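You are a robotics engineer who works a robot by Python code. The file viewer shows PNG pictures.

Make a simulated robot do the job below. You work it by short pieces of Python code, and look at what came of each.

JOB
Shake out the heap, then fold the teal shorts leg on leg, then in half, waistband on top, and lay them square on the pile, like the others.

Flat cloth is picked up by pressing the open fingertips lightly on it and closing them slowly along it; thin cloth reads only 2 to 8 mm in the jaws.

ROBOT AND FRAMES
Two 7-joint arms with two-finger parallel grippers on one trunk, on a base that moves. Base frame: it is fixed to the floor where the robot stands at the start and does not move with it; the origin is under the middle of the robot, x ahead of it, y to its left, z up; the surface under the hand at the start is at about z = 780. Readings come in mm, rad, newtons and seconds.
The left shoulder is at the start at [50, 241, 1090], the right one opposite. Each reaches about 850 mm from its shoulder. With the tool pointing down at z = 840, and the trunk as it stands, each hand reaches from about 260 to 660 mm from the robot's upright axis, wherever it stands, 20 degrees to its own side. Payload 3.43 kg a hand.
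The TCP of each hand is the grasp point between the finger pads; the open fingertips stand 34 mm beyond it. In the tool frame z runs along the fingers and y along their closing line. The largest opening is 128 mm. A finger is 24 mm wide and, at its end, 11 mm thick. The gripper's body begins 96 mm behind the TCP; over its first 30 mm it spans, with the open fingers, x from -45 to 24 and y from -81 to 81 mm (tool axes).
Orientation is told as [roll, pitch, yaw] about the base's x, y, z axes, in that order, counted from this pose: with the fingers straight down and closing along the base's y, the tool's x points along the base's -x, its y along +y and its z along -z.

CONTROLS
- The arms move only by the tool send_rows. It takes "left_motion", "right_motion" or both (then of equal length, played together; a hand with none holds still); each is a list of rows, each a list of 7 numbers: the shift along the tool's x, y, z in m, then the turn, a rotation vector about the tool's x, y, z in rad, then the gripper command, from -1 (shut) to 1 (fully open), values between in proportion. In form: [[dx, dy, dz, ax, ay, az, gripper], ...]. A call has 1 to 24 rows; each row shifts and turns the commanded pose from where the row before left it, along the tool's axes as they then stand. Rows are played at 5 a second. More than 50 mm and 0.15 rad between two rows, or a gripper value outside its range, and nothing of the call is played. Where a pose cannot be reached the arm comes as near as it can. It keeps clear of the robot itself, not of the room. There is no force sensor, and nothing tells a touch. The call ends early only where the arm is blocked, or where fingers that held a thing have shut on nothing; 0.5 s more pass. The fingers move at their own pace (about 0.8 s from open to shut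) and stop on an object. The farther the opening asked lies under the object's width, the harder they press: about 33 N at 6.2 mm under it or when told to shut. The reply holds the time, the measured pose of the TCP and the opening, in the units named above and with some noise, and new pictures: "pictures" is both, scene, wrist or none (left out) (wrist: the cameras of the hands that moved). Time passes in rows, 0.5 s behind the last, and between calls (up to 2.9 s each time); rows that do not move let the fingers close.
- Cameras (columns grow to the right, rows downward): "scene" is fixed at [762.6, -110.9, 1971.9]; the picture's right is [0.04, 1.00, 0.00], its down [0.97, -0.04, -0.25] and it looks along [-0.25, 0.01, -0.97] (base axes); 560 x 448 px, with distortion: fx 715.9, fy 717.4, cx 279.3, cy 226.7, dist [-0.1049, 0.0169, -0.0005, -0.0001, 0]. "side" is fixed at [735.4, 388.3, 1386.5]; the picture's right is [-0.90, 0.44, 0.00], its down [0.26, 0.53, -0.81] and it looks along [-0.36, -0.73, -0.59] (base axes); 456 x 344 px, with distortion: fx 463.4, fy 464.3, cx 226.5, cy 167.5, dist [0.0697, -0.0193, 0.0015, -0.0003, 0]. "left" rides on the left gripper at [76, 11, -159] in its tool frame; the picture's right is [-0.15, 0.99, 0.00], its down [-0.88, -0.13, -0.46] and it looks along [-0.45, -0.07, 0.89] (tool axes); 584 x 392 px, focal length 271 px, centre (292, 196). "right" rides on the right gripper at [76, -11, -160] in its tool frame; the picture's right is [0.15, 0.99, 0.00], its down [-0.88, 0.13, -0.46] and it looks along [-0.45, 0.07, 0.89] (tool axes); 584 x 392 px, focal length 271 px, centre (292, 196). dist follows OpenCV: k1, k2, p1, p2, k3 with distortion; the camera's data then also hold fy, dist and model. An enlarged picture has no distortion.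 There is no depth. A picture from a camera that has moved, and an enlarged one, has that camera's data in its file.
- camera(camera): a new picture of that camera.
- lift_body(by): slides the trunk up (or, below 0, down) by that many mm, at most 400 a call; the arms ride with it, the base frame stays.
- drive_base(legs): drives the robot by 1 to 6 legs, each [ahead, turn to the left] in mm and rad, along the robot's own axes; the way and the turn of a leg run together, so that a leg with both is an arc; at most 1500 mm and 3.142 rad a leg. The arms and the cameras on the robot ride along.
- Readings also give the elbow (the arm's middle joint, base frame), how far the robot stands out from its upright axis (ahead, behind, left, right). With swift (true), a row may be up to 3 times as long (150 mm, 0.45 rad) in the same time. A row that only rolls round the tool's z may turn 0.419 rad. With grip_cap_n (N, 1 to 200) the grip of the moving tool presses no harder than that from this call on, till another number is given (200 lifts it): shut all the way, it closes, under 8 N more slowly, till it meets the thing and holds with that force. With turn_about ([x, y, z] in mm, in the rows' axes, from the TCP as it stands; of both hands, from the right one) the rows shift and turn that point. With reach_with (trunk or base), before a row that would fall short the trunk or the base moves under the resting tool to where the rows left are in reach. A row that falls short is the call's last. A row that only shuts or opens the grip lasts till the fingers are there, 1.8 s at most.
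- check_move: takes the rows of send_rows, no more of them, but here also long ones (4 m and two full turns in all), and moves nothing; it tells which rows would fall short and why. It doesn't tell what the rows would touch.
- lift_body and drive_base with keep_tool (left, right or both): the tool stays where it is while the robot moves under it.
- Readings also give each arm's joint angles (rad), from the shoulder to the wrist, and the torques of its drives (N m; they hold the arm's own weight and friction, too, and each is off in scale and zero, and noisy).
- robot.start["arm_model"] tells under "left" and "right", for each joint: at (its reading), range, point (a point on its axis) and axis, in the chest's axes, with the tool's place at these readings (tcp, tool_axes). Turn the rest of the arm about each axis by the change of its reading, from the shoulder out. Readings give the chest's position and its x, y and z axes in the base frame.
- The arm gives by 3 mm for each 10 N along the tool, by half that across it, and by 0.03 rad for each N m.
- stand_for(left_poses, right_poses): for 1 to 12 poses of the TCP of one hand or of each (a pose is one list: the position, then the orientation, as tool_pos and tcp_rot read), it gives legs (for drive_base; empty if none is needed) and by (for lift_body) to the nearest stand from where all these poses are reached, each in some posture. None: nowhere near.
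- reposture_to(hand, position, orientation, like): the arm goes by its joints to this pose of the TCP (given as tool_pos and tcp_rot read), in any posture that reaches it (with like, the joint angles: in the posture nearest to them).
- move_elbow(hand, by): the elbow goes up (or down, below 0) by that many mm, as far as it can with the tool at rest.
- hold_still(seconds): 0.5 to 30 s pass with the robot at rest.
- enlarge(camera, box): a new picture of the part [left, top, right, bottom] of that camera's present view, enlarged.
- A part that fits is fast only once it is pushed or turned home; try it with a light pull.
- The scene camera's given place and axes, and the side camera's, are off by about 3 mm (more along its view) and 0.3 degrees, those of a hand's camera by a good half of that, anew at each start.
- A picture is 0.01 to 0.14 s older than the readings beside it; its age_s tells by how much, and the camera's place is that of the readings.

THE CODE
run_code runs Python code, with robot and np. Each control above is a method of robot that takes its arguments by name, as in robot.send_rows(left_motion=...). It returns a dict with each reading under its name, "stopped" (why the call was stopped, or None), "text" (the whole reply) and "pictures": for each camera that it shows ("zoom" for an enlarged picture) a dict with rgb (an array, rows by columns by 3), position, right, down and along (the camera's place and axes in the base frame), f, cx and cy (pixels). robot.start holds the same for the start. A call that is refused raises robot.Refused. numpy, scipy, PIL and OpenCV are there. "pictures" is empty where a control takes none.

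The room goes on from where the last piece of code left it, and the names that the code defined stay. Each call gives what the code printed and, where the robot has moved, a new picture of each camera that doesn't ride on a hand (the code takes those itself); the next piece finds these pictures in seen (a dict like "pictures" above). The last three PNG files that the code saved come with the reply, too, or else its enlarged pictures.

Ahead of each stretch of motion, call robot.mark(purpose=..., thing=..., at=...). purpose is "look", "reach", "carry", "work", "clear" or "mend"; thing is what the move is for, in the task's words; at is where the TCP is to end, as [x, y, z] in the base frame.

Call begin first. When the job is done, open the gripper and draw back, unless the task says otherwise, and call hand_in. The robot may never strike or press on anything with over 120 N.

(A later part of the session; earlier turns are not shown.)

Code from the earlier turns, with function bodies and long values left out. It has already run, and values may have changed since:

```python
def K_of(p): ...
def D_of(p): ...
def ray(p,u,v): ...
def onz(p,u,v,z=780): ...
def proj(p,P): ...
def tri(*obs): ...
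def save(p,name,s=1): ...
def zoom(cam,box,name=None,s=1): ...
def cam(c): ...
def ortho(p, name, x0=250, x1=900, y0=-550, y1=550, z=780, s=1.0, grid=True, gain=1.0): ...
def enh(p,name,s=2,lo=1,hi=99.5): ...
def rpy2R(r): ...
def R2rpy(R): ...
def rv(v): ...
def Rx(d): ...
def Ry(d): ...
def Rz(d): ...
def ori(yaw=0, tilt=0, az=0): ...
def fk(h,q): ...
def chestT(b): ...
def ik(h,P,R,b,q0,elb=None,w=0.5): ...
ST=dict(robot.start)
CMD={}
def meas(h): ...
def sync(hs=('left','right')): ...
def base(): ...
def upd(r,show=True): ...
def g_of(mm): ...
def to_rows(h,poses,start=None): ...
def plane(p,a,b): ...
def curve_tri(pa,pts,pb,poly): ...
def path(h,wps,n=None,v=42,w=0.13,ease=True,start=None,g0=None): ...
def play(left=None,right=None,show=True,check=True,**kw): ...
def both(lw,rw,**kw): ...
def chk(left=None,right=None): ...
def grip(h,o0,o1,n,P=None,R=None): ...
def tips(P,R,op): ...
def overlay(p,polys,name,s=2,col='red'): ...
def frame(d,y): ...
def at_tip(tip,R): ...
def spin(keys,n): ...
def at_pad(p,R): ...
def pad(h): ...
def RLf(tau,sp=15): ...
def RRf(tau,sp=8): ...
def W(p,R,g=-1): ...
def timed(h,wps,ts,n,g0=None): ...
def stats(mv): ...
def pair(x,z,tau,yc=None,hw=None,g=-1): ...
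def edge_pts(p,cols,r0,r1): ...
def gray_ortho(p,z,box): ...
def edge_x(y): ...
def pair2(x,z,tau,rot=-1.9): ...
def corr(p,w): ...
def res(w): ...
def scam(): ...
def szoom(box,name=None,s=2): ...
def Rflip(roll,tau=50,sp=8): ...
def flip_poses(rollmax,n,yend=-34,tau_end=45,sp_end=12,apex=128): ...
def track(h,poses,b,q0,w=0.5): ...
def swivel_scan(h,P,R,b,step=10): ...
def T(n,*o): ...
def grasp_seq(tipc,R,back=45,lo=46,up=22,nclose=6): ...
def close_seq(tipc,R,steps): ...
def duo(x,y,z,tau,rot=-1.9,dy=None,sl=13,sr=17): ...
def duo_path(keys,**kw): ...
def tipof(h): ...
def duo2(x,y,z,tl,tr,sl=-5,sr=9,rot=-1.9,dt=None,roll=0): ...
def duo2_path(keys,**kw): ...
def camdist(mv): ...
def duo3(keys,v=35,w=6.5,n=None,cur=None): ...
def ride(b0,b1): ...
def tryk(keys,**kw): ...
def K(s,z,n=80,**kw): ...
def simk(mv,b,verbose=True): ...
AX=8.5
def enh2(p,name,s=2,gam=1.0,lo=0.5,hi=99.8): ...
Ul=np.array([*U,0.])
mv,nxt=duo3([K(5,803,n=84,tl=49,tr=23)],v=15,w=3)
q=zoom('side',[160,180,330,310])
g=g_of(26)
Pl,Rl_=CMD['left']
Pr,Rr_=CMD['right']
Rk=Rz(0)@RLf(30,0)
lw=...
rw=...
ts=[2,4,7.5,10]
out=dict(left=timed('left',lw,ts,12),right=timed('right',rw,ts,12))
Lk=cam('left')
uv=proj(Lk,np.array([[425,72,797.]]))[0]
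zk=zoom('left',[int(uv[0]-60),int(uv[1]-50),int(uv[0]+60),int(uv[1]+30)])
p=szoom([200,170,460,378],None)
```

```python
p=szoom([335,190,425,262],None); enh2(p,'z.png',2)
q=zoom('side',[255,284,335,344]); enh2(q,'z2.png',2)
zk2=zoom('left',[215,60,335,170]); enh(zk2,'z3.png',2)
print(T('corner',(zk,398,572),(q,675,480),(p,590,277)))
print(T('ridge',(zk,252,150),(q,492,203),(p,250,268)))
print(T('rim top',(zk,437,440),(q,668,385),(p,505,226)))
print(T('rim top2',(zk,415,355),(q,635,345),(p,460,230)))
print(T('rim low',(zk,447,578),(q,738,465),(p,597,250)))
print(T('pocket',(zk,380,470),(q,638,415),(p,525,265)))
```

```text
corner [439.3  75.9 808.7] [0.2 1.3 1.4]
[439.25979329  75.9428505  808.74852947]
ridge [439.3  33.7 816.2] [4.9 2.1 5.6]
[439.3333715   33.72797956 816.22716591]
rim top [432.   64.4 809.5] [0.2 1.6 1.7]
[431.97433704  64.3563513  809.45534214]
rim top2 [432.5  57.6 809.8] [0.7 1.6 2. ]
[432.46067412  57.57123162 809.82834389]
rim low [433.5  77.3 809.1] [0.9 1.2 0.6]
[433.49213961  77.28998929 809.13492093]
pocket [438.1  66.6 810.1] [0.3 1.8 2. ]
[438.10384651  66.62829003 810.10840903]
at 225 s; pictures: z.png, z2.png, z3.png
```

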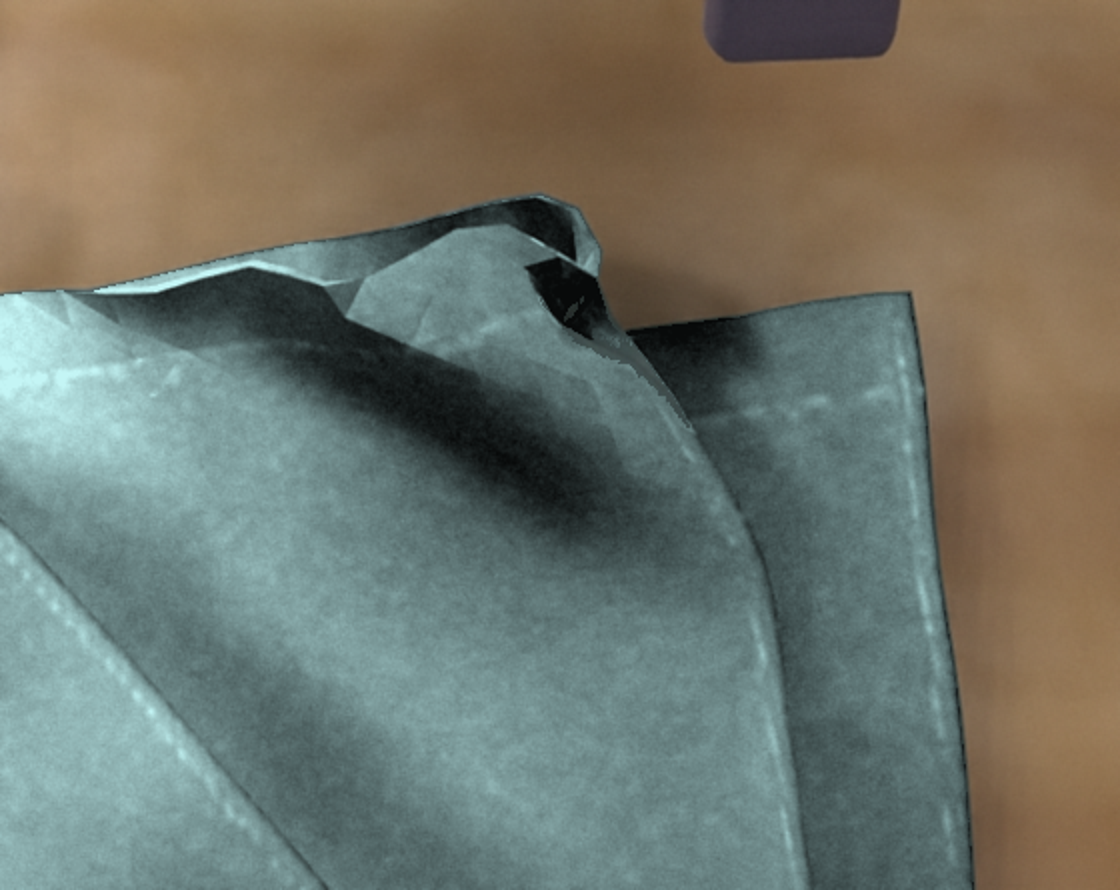

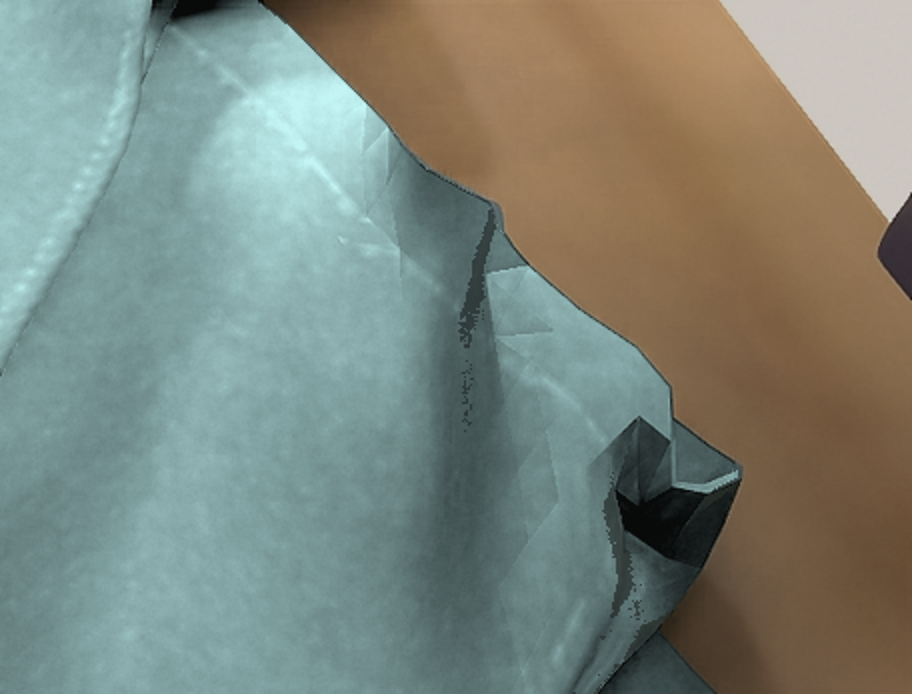

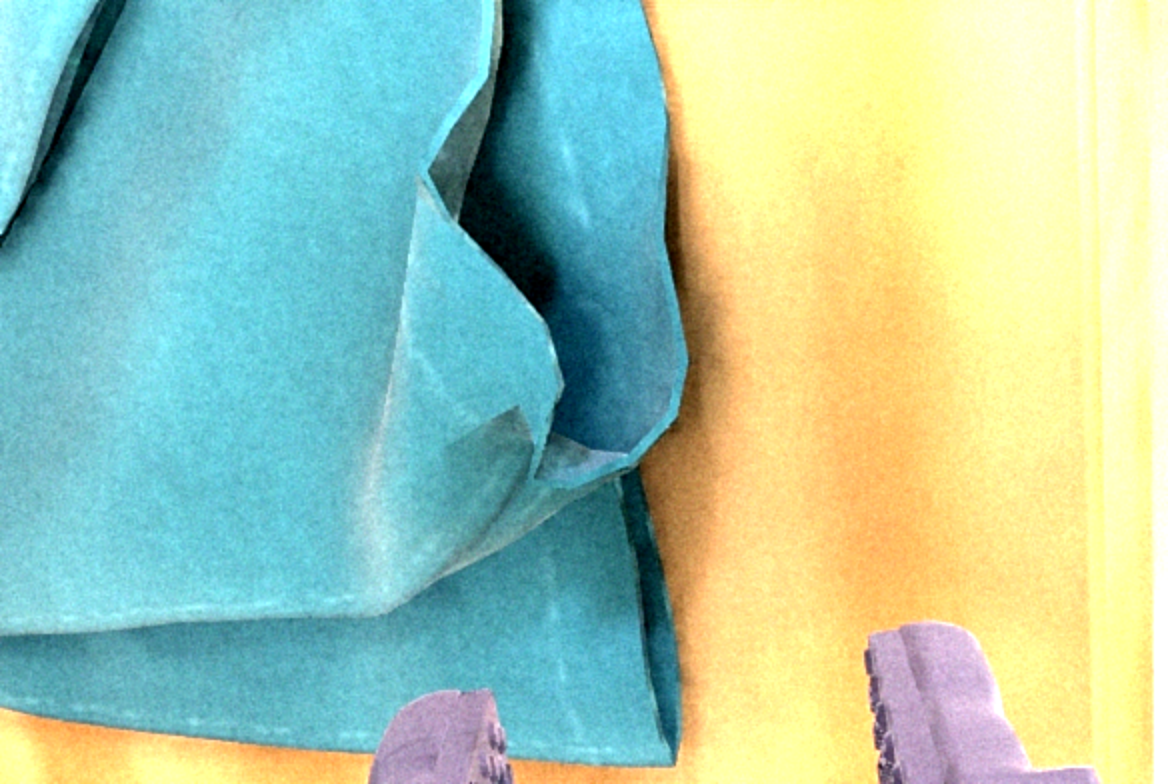

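```python
Rk=Rz(-50)@RLf(40,0); d_=Rk[:,2]; print(d_,Rk[:,1],Rk[:,0])
tipk=np.array([441.5,73.5,801.])
lw=[(at_tip(tipk-36*d_+[0,0,3],Rk),Rk,g_of(30)),(at_tip(tipk,Rk),Rk,g_of(30))]
mv=dict(left=timed('left',lw,[8,11],12)); stats(mv); chk(**mv)
robot.mark(purpose='reach',thing='teal shorts: turned-in hem corner',at=list(at_tip(tipk,Rk).round()))
r=play(**mv)
zk=zoom('left',[230,90,370,200]); save(zk,'z3.png',2)
q=zoom('side',[265,274,365,344]); save(q,'z2.png',2)
p=szoom([335,180,435,260],None); save(p,'z.png',1.6)
```

```text
[ 0.41317591 -0.49240388 -0.76604444] [-0.49240388  0.58682409 -0.64278761] [-7.66044443e-01 -6.42787610e-01 -1.42727521e-16]
left 12 max step 15.5 0.111
every row is in reach
t 227.8 stopped None base [-2.5700e+01  1.1010e+02 -2.4000e-01  1.0771e+03] out [580.0, 280.0, 520.0, 500.0]
  left [426.9, 90.1, 827.4] [-0.7, -0.003, 0.703] open 30.4 elb [346.0, 490.0, 1103.0] q [ 1.72  0.83 -2.01  2.29 -2.39  0.87 -0.39]
  right [440.6, -195.3, 896.9] [0.175, 0.066, -1.41] open 39.4 elb [148.0, -376.0, 1144.0] q [ 1.87  0.72 -1.83  1.62 -1.37  1.32 -1.1 ]
at 228 s; pictures: scene, side, z3.png, z2.png, z.png
```

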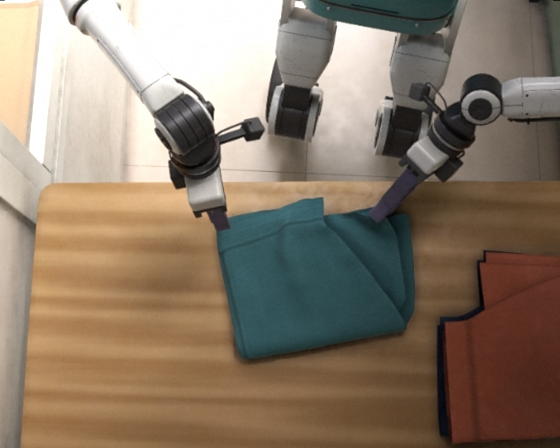

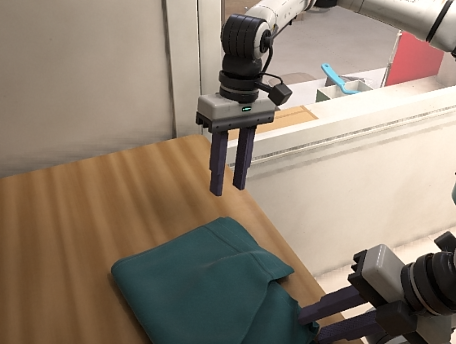

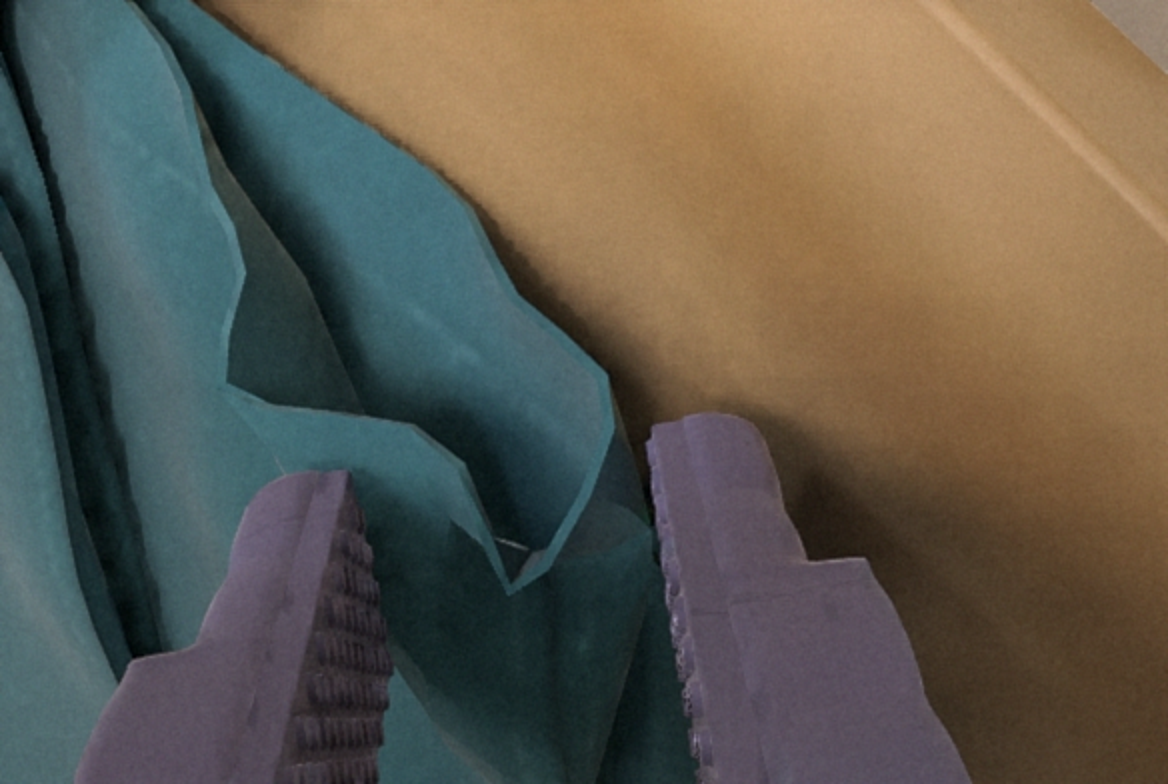

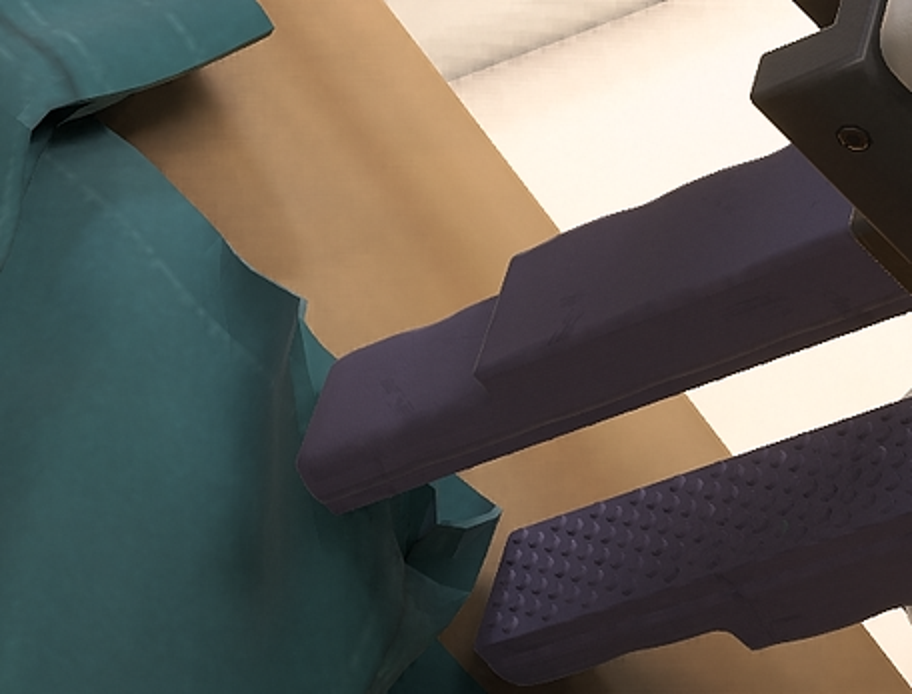

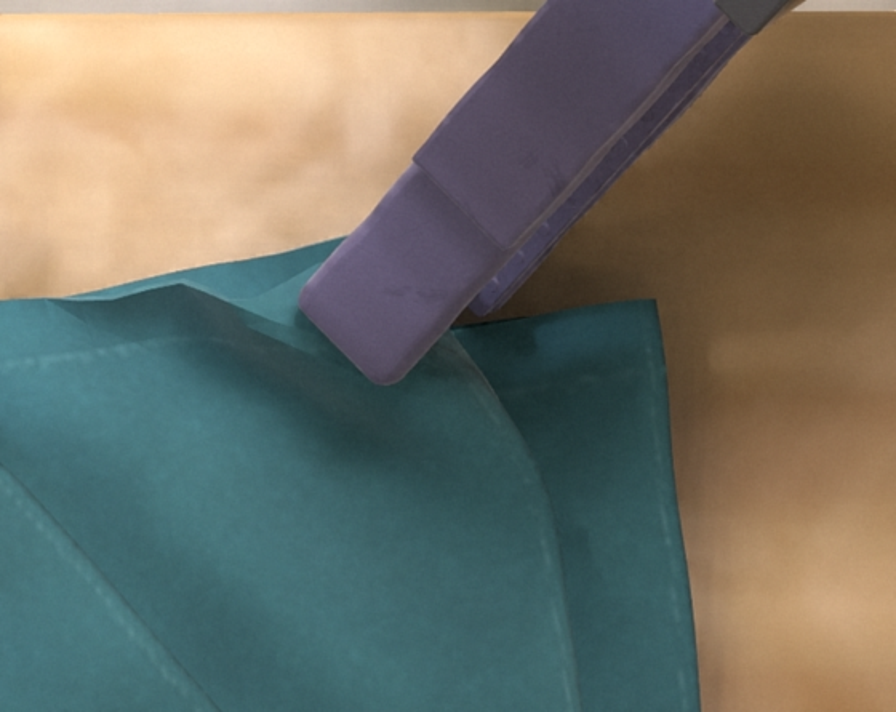

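```python
robot.mark(purpose='work',thing='teal shorts: pull the hem corner out flat',at=list(at_tip([420,100,791],Rk).round()))
P0=at_tip(tipk+1.5*d_,Rk)
r=play(left=[(P0,Rk,g_of(o)) for o in (22,14,7)]+[(P0,Rk,-1)])
zk=zoom('left',[230,90,370,200]); save(zk,'z3.png',2)
q=zoom('side',[265,274,365,344]); save(q,'z2.png',2)
```

```text
t 230.0 stopped None base [-2.5700e+01  1.1010e+02 -2.4000e-01  1.0771e+03] out [580.0, 280.0, 520.0, 500.0]
  left [428.1, 88.9, 826.0] [-0.7, -0.004, 0.698] open 1.6 elb [347.0, 489.0, 1102.0] q [ 1.72  0.82 -2.01  2.28 -2.39  0.86 -0.4 ]
  right [440.7, -195.4, 897.0] [0.175, 0.066, -1.41] open 39.4 elb [148.0, -376.0, 1144.0] q [ 1.87  0.72 -1.83  1.62 -1.37  1.32 -1.1 ]
at 230 s; pictures: scene, side, z3.png, z2.png
```

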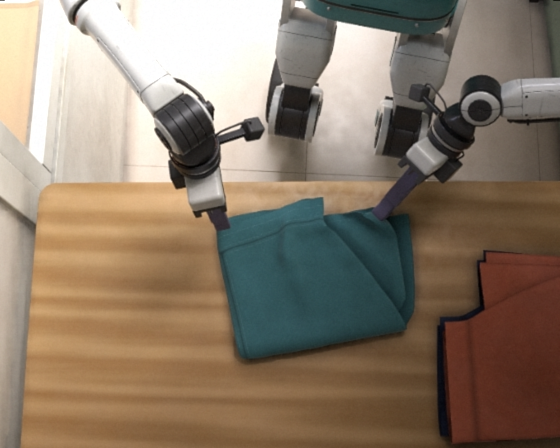

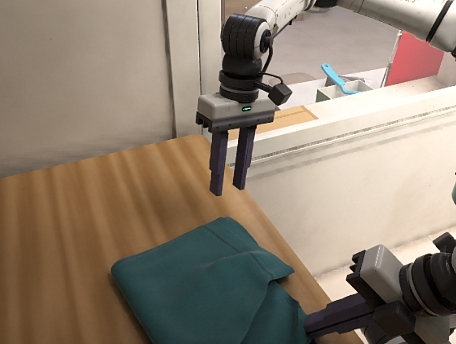

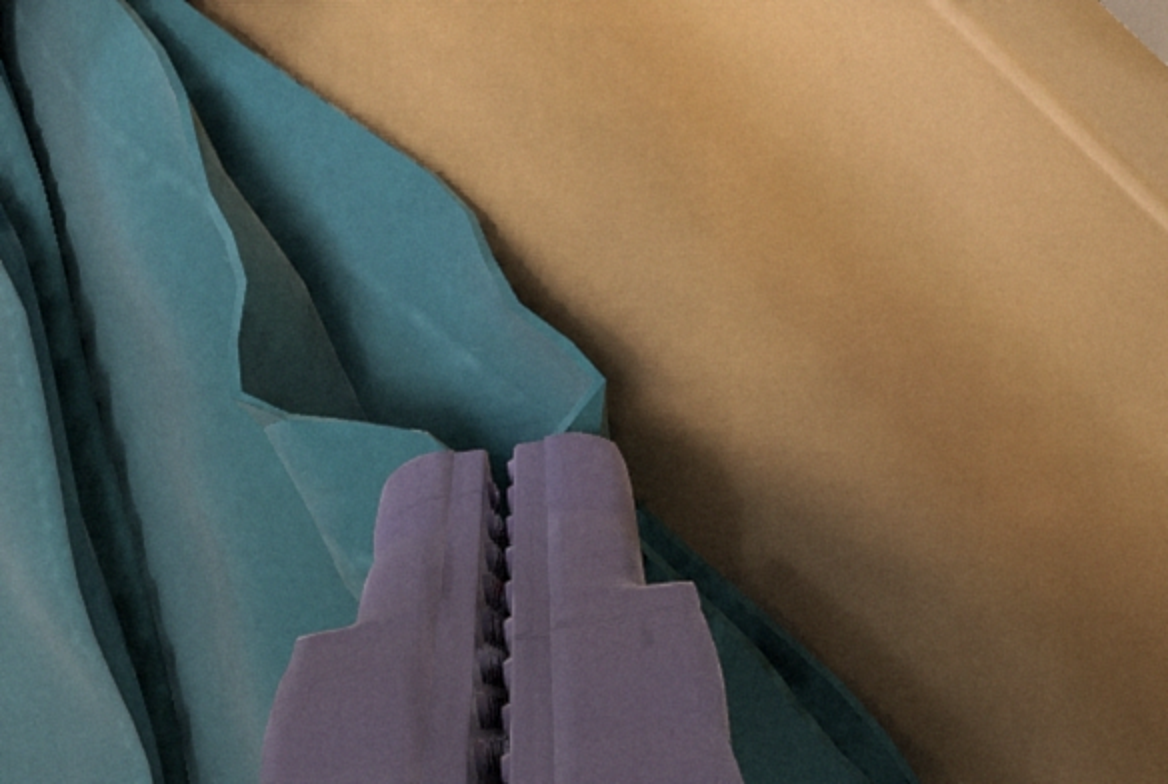

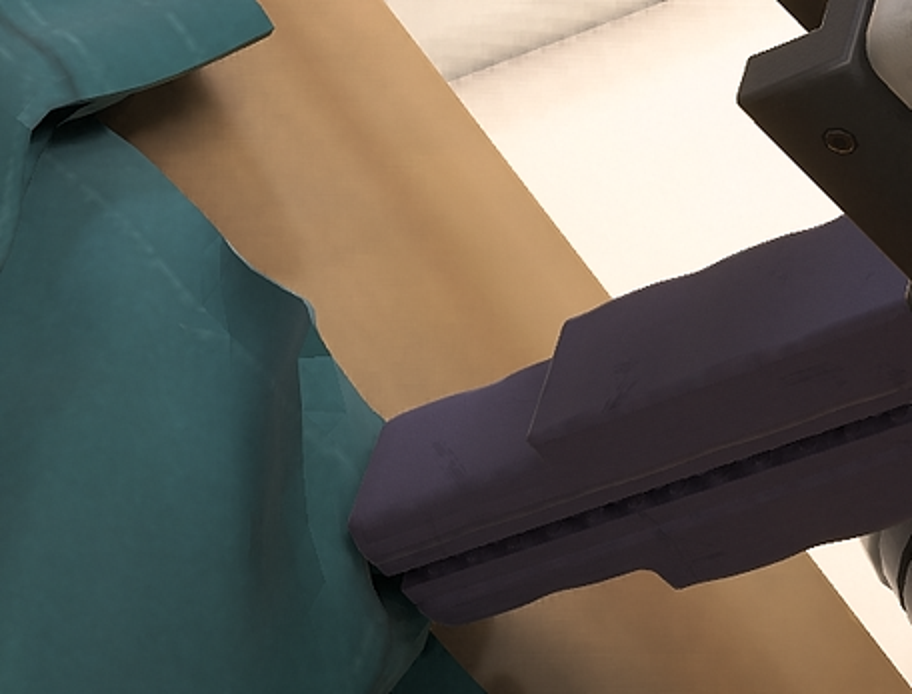

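```python
Rk2=Rz(-50)@RLf(52,0)
mv=dict(left=timed('left',[(at_tip([429,88,799],Rz(-50)@RLf(46,0)),Rz(-50)@RLf(46,0),-1),(at_tip([419,101,793],Rk2),Rk2,-1)],[1,2],6)); chk(**mv)
r=play(**mv)
zk=zoom('left',[200,60,380,200]); save(zk,'z3.png',2)
q=zoom('side',[245,264,365,344]); save(q,'z2.png',2)
p=szoom([325,180,445,276],None); save(p,'z.png',1.6)
```

```text
every row is in reach
t 231.7 stopped None base [-2.5700e+01  1.1010e+02 -2.4000e-01  1.0773e+03] out [580.0, 280.0, 570.0, 500.0]
  left [401.6, 121.3, 814.6] [-0.909, -0.002, 0.698] open 1.6 elb [283.0, 559.0, 1015.0] q [ 1.18  1.1  -1.7   2.45 -2.86  0.85 -0.43]
  right [440.7, -195.5, 897.1] [0.175, 0.066, -1.41] open 39.4 elb [148.0, -376.0, 1145.0] q [ 1.87  0.72 -1.83  1.62 -1.37  1.32 -1.1 ]
at 232 s; pictures: scene, side, z3.png, z2.png, z.png
```

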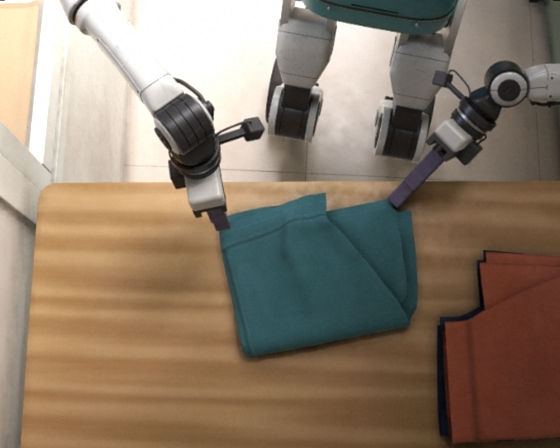

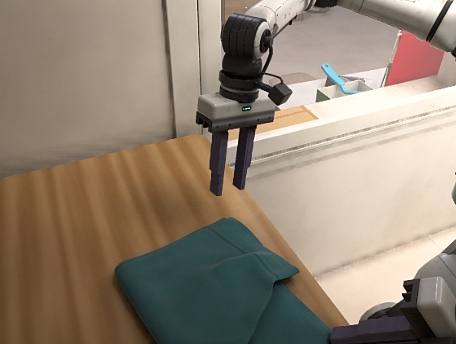

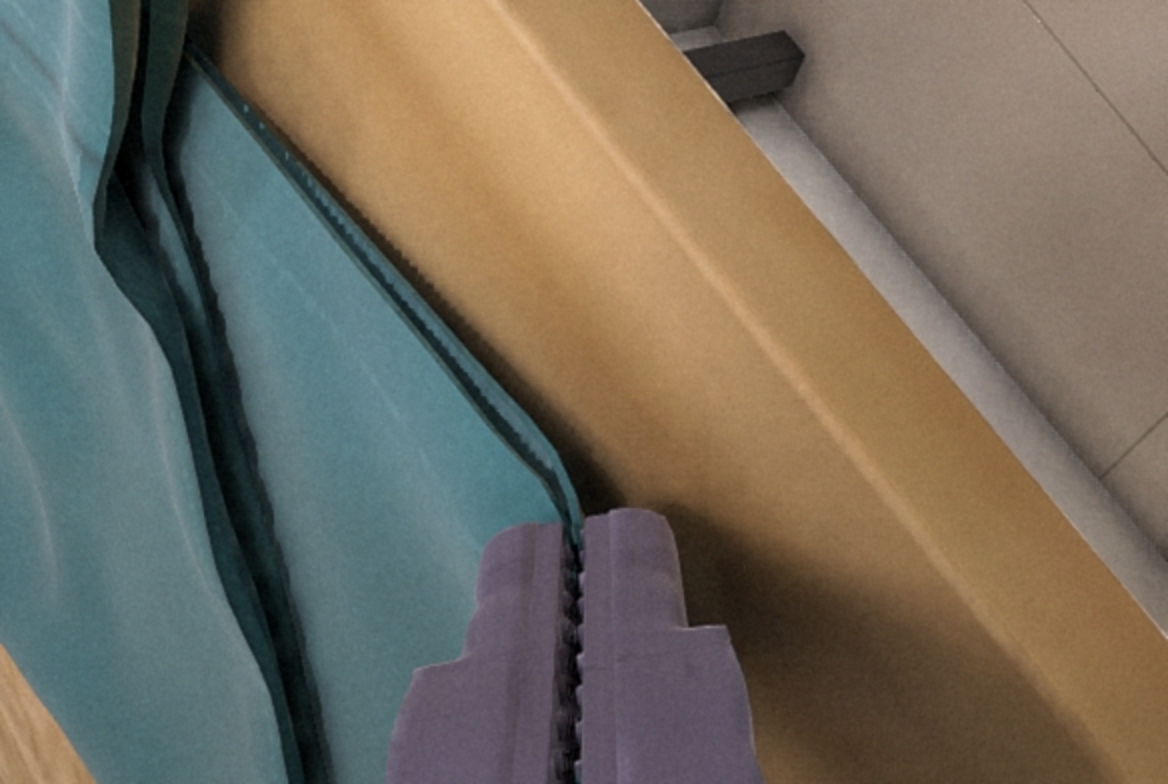

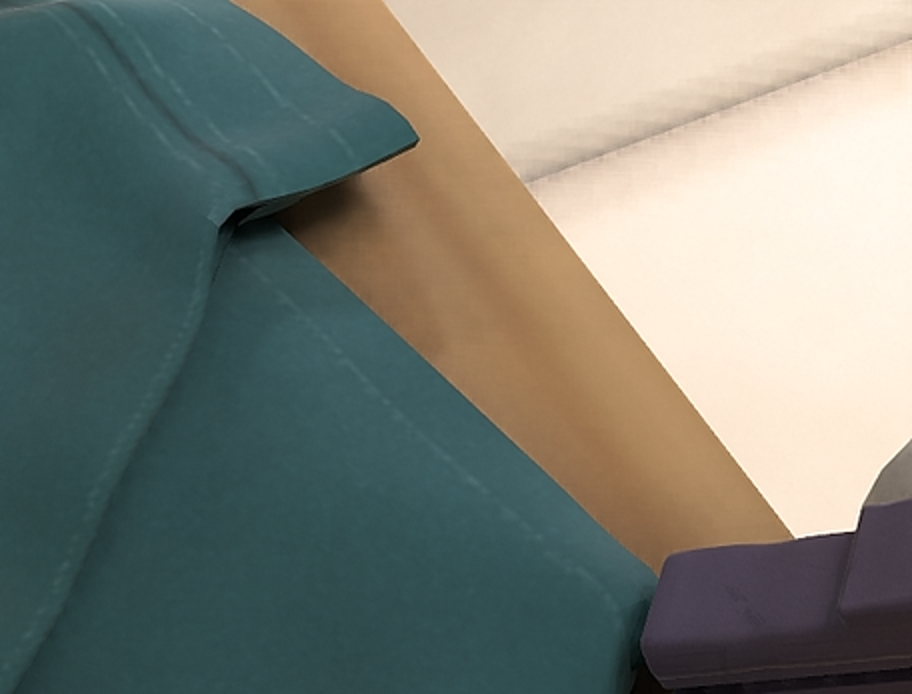

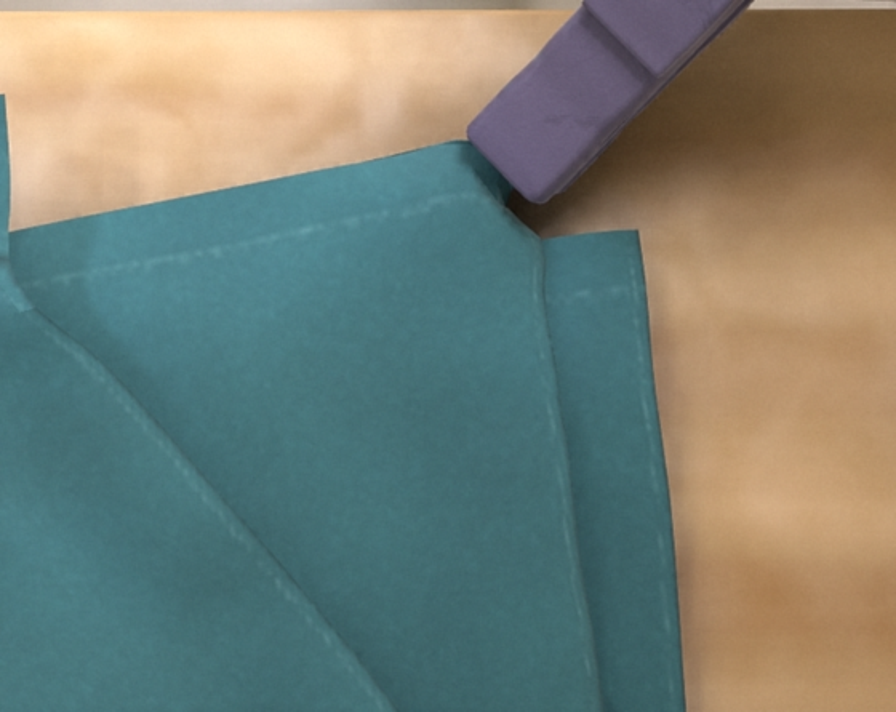

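```python
p=szoom([372,188,422,228],None); enh2(p,'z.png',2)
q=zoom('side',[300,314,350,344]); enh2(q,'z2.png',2)
zr=cam('right'); save(zr,'r.png',1.5)
```

```text
at 232 s; pictures: z.png, z2.png, r.png
```

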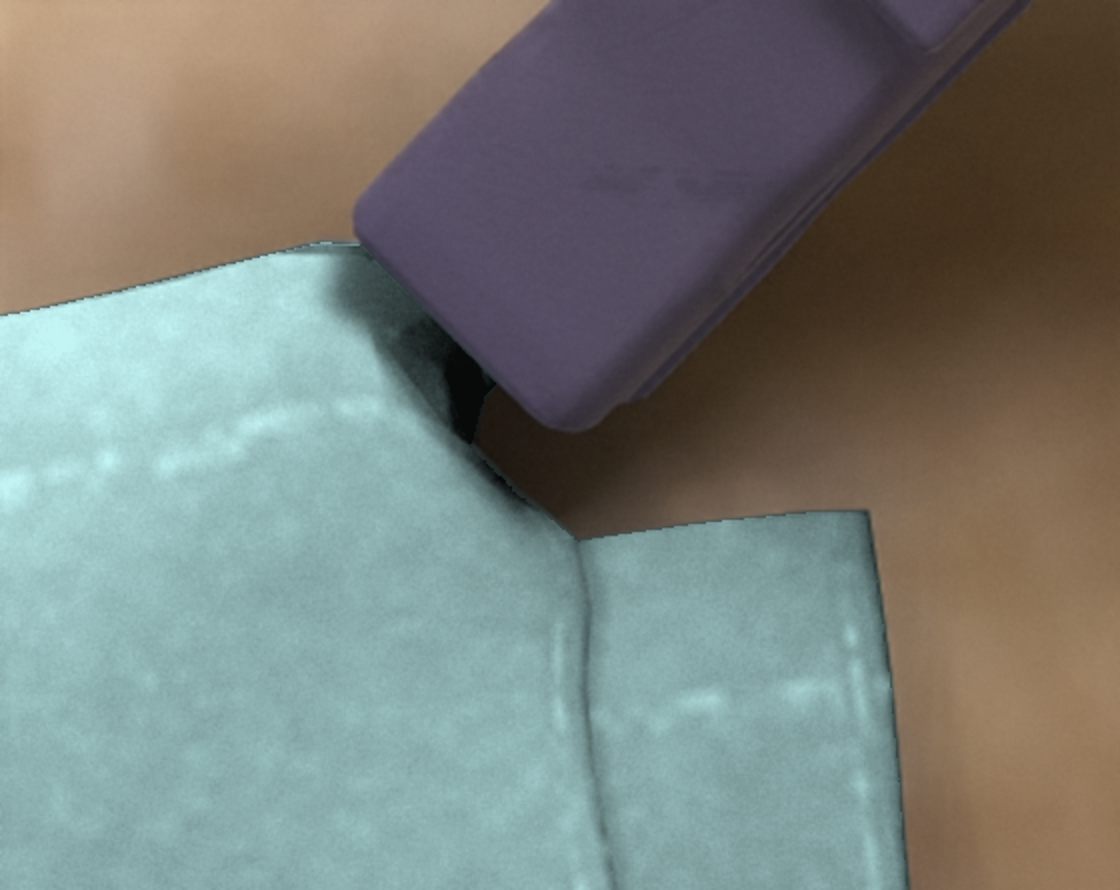

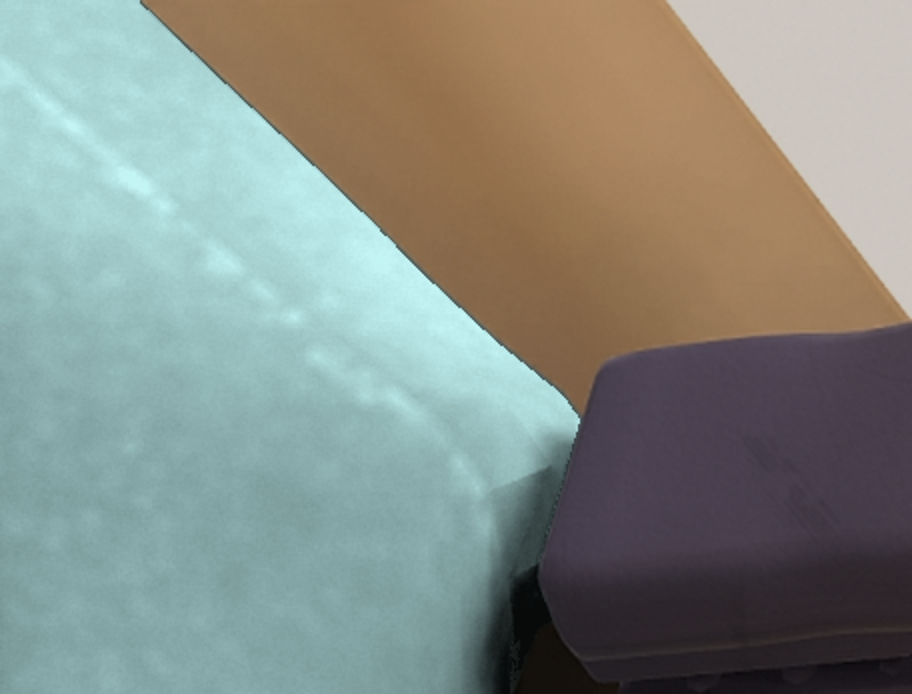

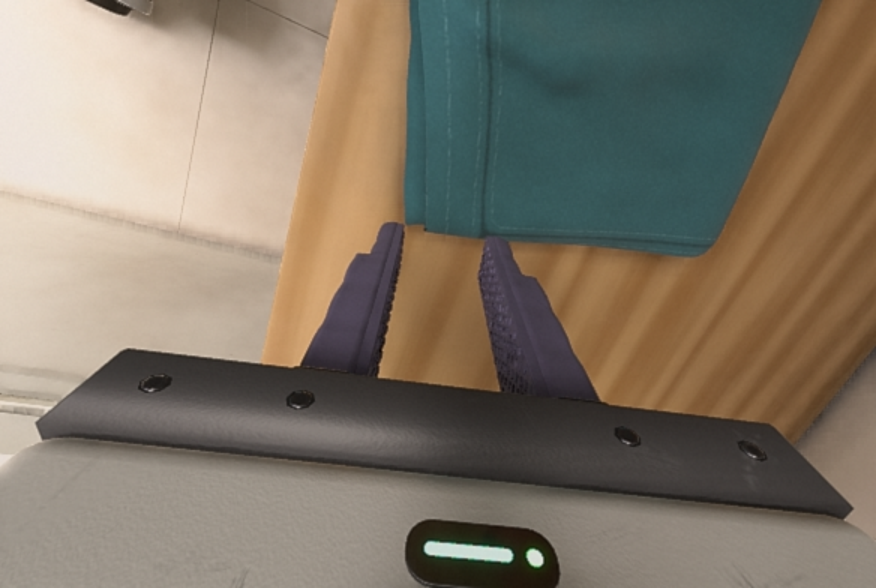

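```python
Rk3=Rz(-54)@RLf(47,0)
mv=dict(left=path('left',[(at_tip([406,99,792],Rk3),Rk3,-1)],n=3)); chk(**mv)
robot.mark(purpose='work',thing='teal shorts: pull the hem corner out flat',at=list(mv['left'][-1][0].round()))
r=play(**mv)
p=szoom([362,180,422,228],None); enh2(p,'z.png',2)
q=zoom('side',[295,304,365,344]); enh2(q,'z2.png',2)
```

```text
every row is in reach
t 232.9 stopped None base [-2.5700e+01  1.1010e+02 -2.4000e-01  1.0773e+03] out [580.0, 280.0, 560.0, 500.0]
  left [391.5, 118.1, 815.6] [-0.817, 0.0, 0.63] open 1.6 elb [293.0, 553.0, 1029.0] q [ 1.29  1.08 -1.72  2.44 -2.64  0.86 -0.57]
  right [440.8, -195.4, 897.0] [0.175, 0.066, -1.41] open 39.4 elb [148.0, -376.0, 1145.0] q [ 1.87  0.72 -1.83  1.62 -1.37  1.32 -1.1 ]
at 233 s; pictures: scene, side, z.png, z2.png
```

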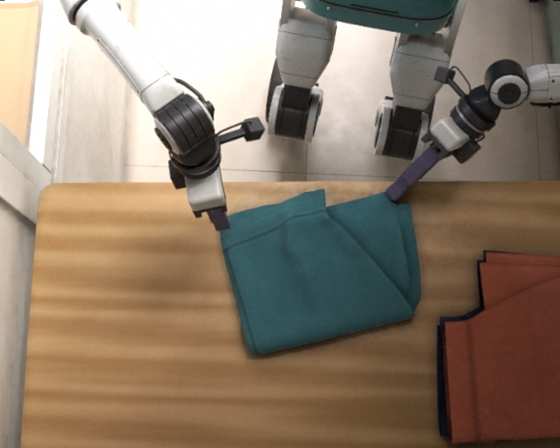

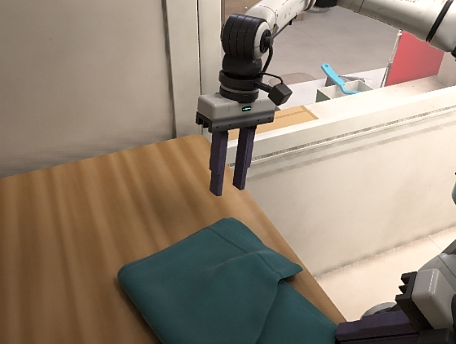

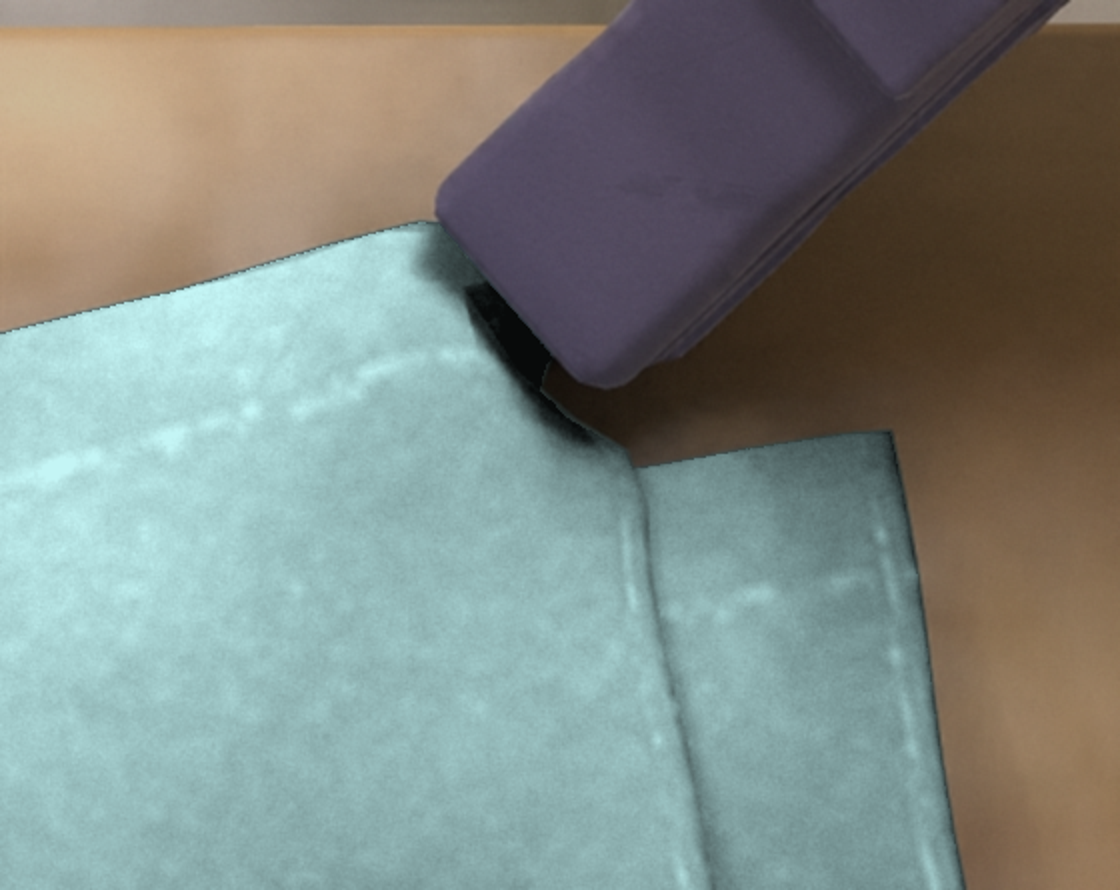

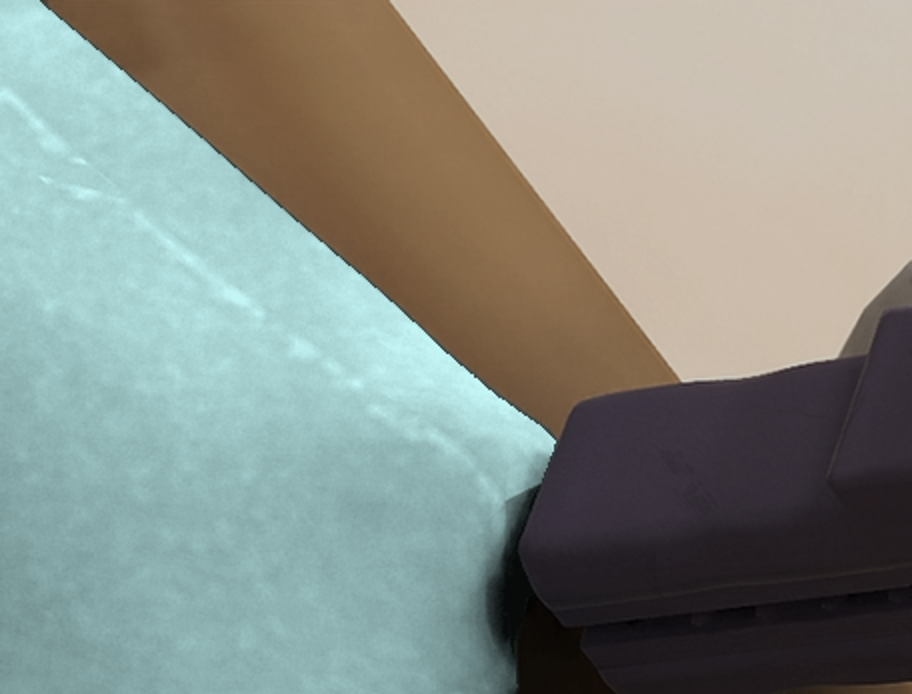

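```python
Rp=RRf(4,22); print(Rp[:,2])
ps=szoom([300,180,450,300],None); ortho(ps,'o.png',370,560,0,170,z=785,s=4,gain=1.2)
tp=np.array([462,90,787.])
rw=[(at_tip([455,-40,862],RRf(6,14)),RRf(6,14),g_of(15)),(at_tip(tp+[0,-12,30],Rp),Rp,-1),(at_tip(tp+[0,0,5],Rp),Rp,-1),(at_tip(tp,Rp),Rp,-1)]
mv=dict(right=timed('right',rw,[4.5,8.5,10.5,12],13)); stats(mv); chk(**mv)
Pl,Rl_=CMD['left']
def body_pts(P,R):
    pts=[[x,y,z] for x in(-45,24) for y in(-81,0,81) for z in(-96,-126,-160)]+[[x,y,z] for x in(-12,12) for y in(-20,20) for z in(-60,-20,10)]+[[76,0,-160],[96,0,-160],[0,0,-236],[0,0,-200]]
    return P+np.array(pts)@R.T
from scipy.spatial.distance import cdist
print([int(cdist(body_pts(Pl,Rl_),body_pts(a,b)).min()) for a,b,_ in mv['right']])
```

```text
[ 0.06467708  0.37460659 -0.92492528]
right 13 max step 36.4 0.05
every row is in reach
[253, 232, 206, 176, 148, 119, 88, 62, 43, 34, 32, 33, 33]
at 233 s; pictures: scene, side, o.png
```

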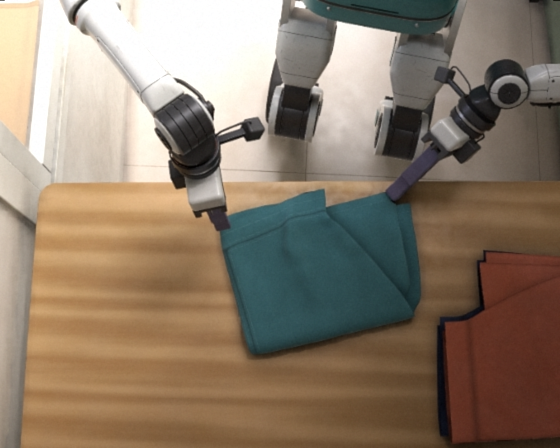

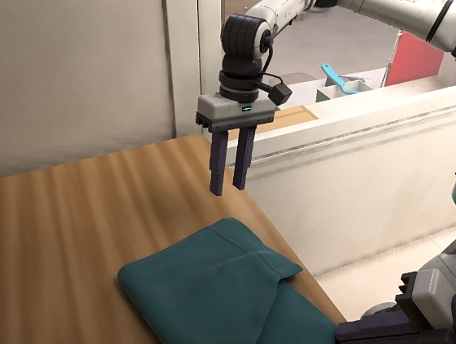

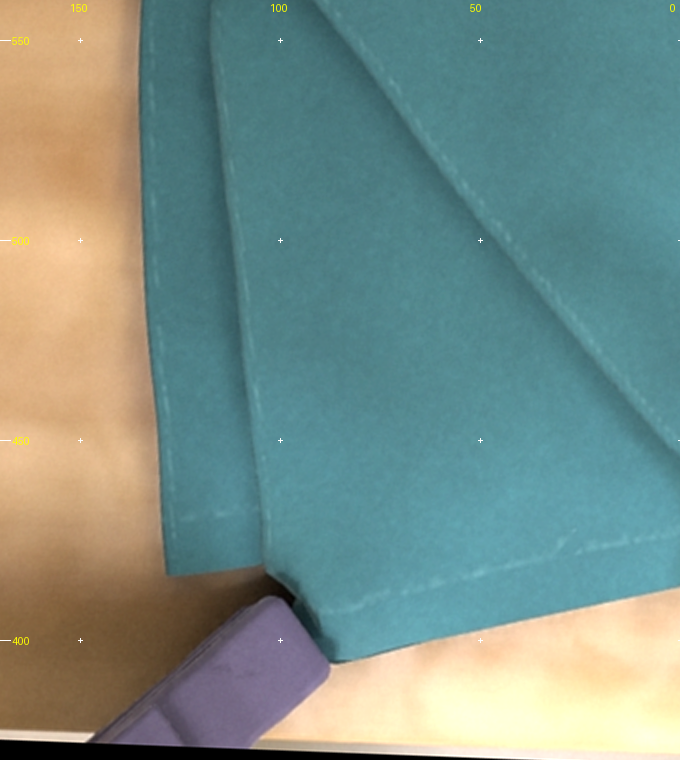

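```python
Rp=RRf(-3,24)
tp=np.array([474,104,787.5])
rw=[(at_tip([470,-40,862],RRf(3,14)),RRf(3,14),g_of(15)),(at_tip(tp+[0,-12,30],Rp),Rp,-1),(at_tip(tp+[0,0,5],Rp),Rp,-1),(at_tip(tp,Rp),Rp,-1)]
mv=dict(right=timed('right',rw,[4.5,8.5,10.5,12],13)); stats(mv); chk(**mv)
dd=[int(cdist(body_pts(Pl,Rl_),body_pts(a,b)).min()) for a,b,_ in mv['right']]; print(dd)
if min(dd)>45:
    robot.mark(purpose='reach',thing='teal shorts: steady the upper leg',at=list(mv['right'][-1][0].round()))
    r=play(**mv)
    print(meas('right')[0]-CMD['right'][0])
    zr=zoom('right',[200,70,380,200]); save(zr,'z3.png',1.6)
    q=zoom('side',[235,254,365,344]); save(q,'z2.png',2)
```

```text
right 13 max step 40.4 0.055
every row is in reach
[254, 236, 210, 181, 154, 124, 92, 64, 50, 43, 42, 42, 42]
at 233 s; pictures: scene, side
```

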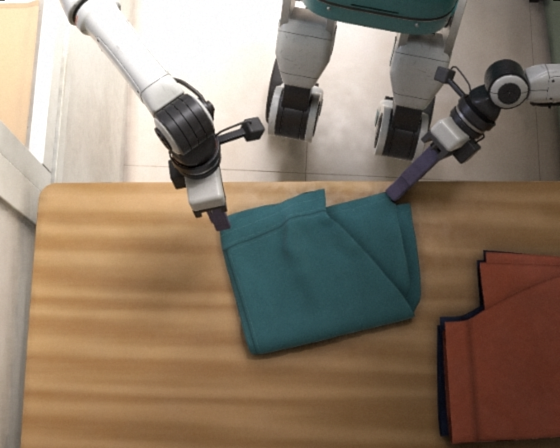

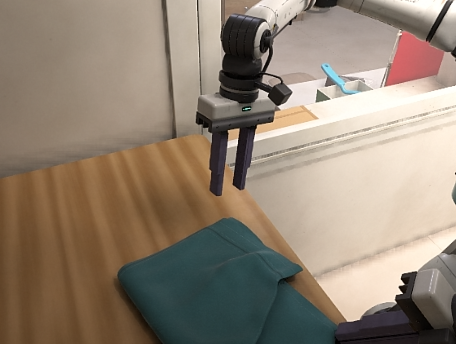

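```python
a,b,_=mv['right'][-1]
A=body_pts(Pl,Rl_);B=body_pts(a,b);Dm=cdist(A,B)
for k in np.argsort(Dm.ravel())[:6]:
    i,j=np.unravel_index(k,Dm.shape); print(round(Dm[i,j]),((A[i]-Pl)@Rl_).round(),((B[j]-a)@b).round(),A[i].round(),B[j].round())
```

```text
43 [-12. -20.  10.] [ 12. -20.  10.] [413. 109. 823.] [455. 105. 815.]
50 [-12. -20.  10.] [ 12. -20. -20.] [413. 109. 823.] [457.  93. 843.]
52 [-12. -20.  10.] [-12. -20.  10.] [413. 109. 823.] [455.  83. 806.]
58 [-12. -20.  10.] [-12. -20. -20.] [413. 109. 823.] [456.  71. 833.]
61 [ 24. -81. -96.] [ 24. -81. -96.] [363. 117. 940.] [400.  73. 920.]
63 [ 12. -20.  10.] [ 12. -20.  10.] [394.  95. 823.] [455. 105. 815.]
at 233 s; pictures: none, as the robot has not moved
```

```python
robot.mark(purpose='reach',thing='teal shorts: steady the upper leg',at=list(mv['right'][-1][0].round()))
r=play(**mv)
print(meas('right')[0]-CMD['right'][0], ST['right_joint torques'])
zr=zoom('right',[200,70,380,200]); save(zr,'z3.png',1.6)
q=zoom('side',[235,254,365,344]); save(q,'z2.png',2)
```

```text
t 235.5 stopped None base [-2.5700e+01  1.1010e+02 -2.4000e-01  1.0769e+03] out [580.0, 280.0, 560.0, 310.0]
  left [391.5, 118.0, 815.8] [-0.817, 0.0, 0.63] open 1.6 elb [293.0, 553.0, 1029.0] q [ 1.29  1.08 -1.72  2.45 -2.63  0.86 -0.57]
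  right [475.8, 89.9, 820.1] [-0.056, 0.422, -1.594] open 0.0 elb [267.0, -208.0, 1073.0] q [ 1.57  0.06 -1.71  1.11 -1.16  1.18 -0.85]
[ 0.17441665 -0.27095414  1.58202184] [15.28, -0.28, 4.96, -0.22, 0.18, -0.36, 0.01]
at 236 s; pictures: scene, side, z3.png, z2.png
```

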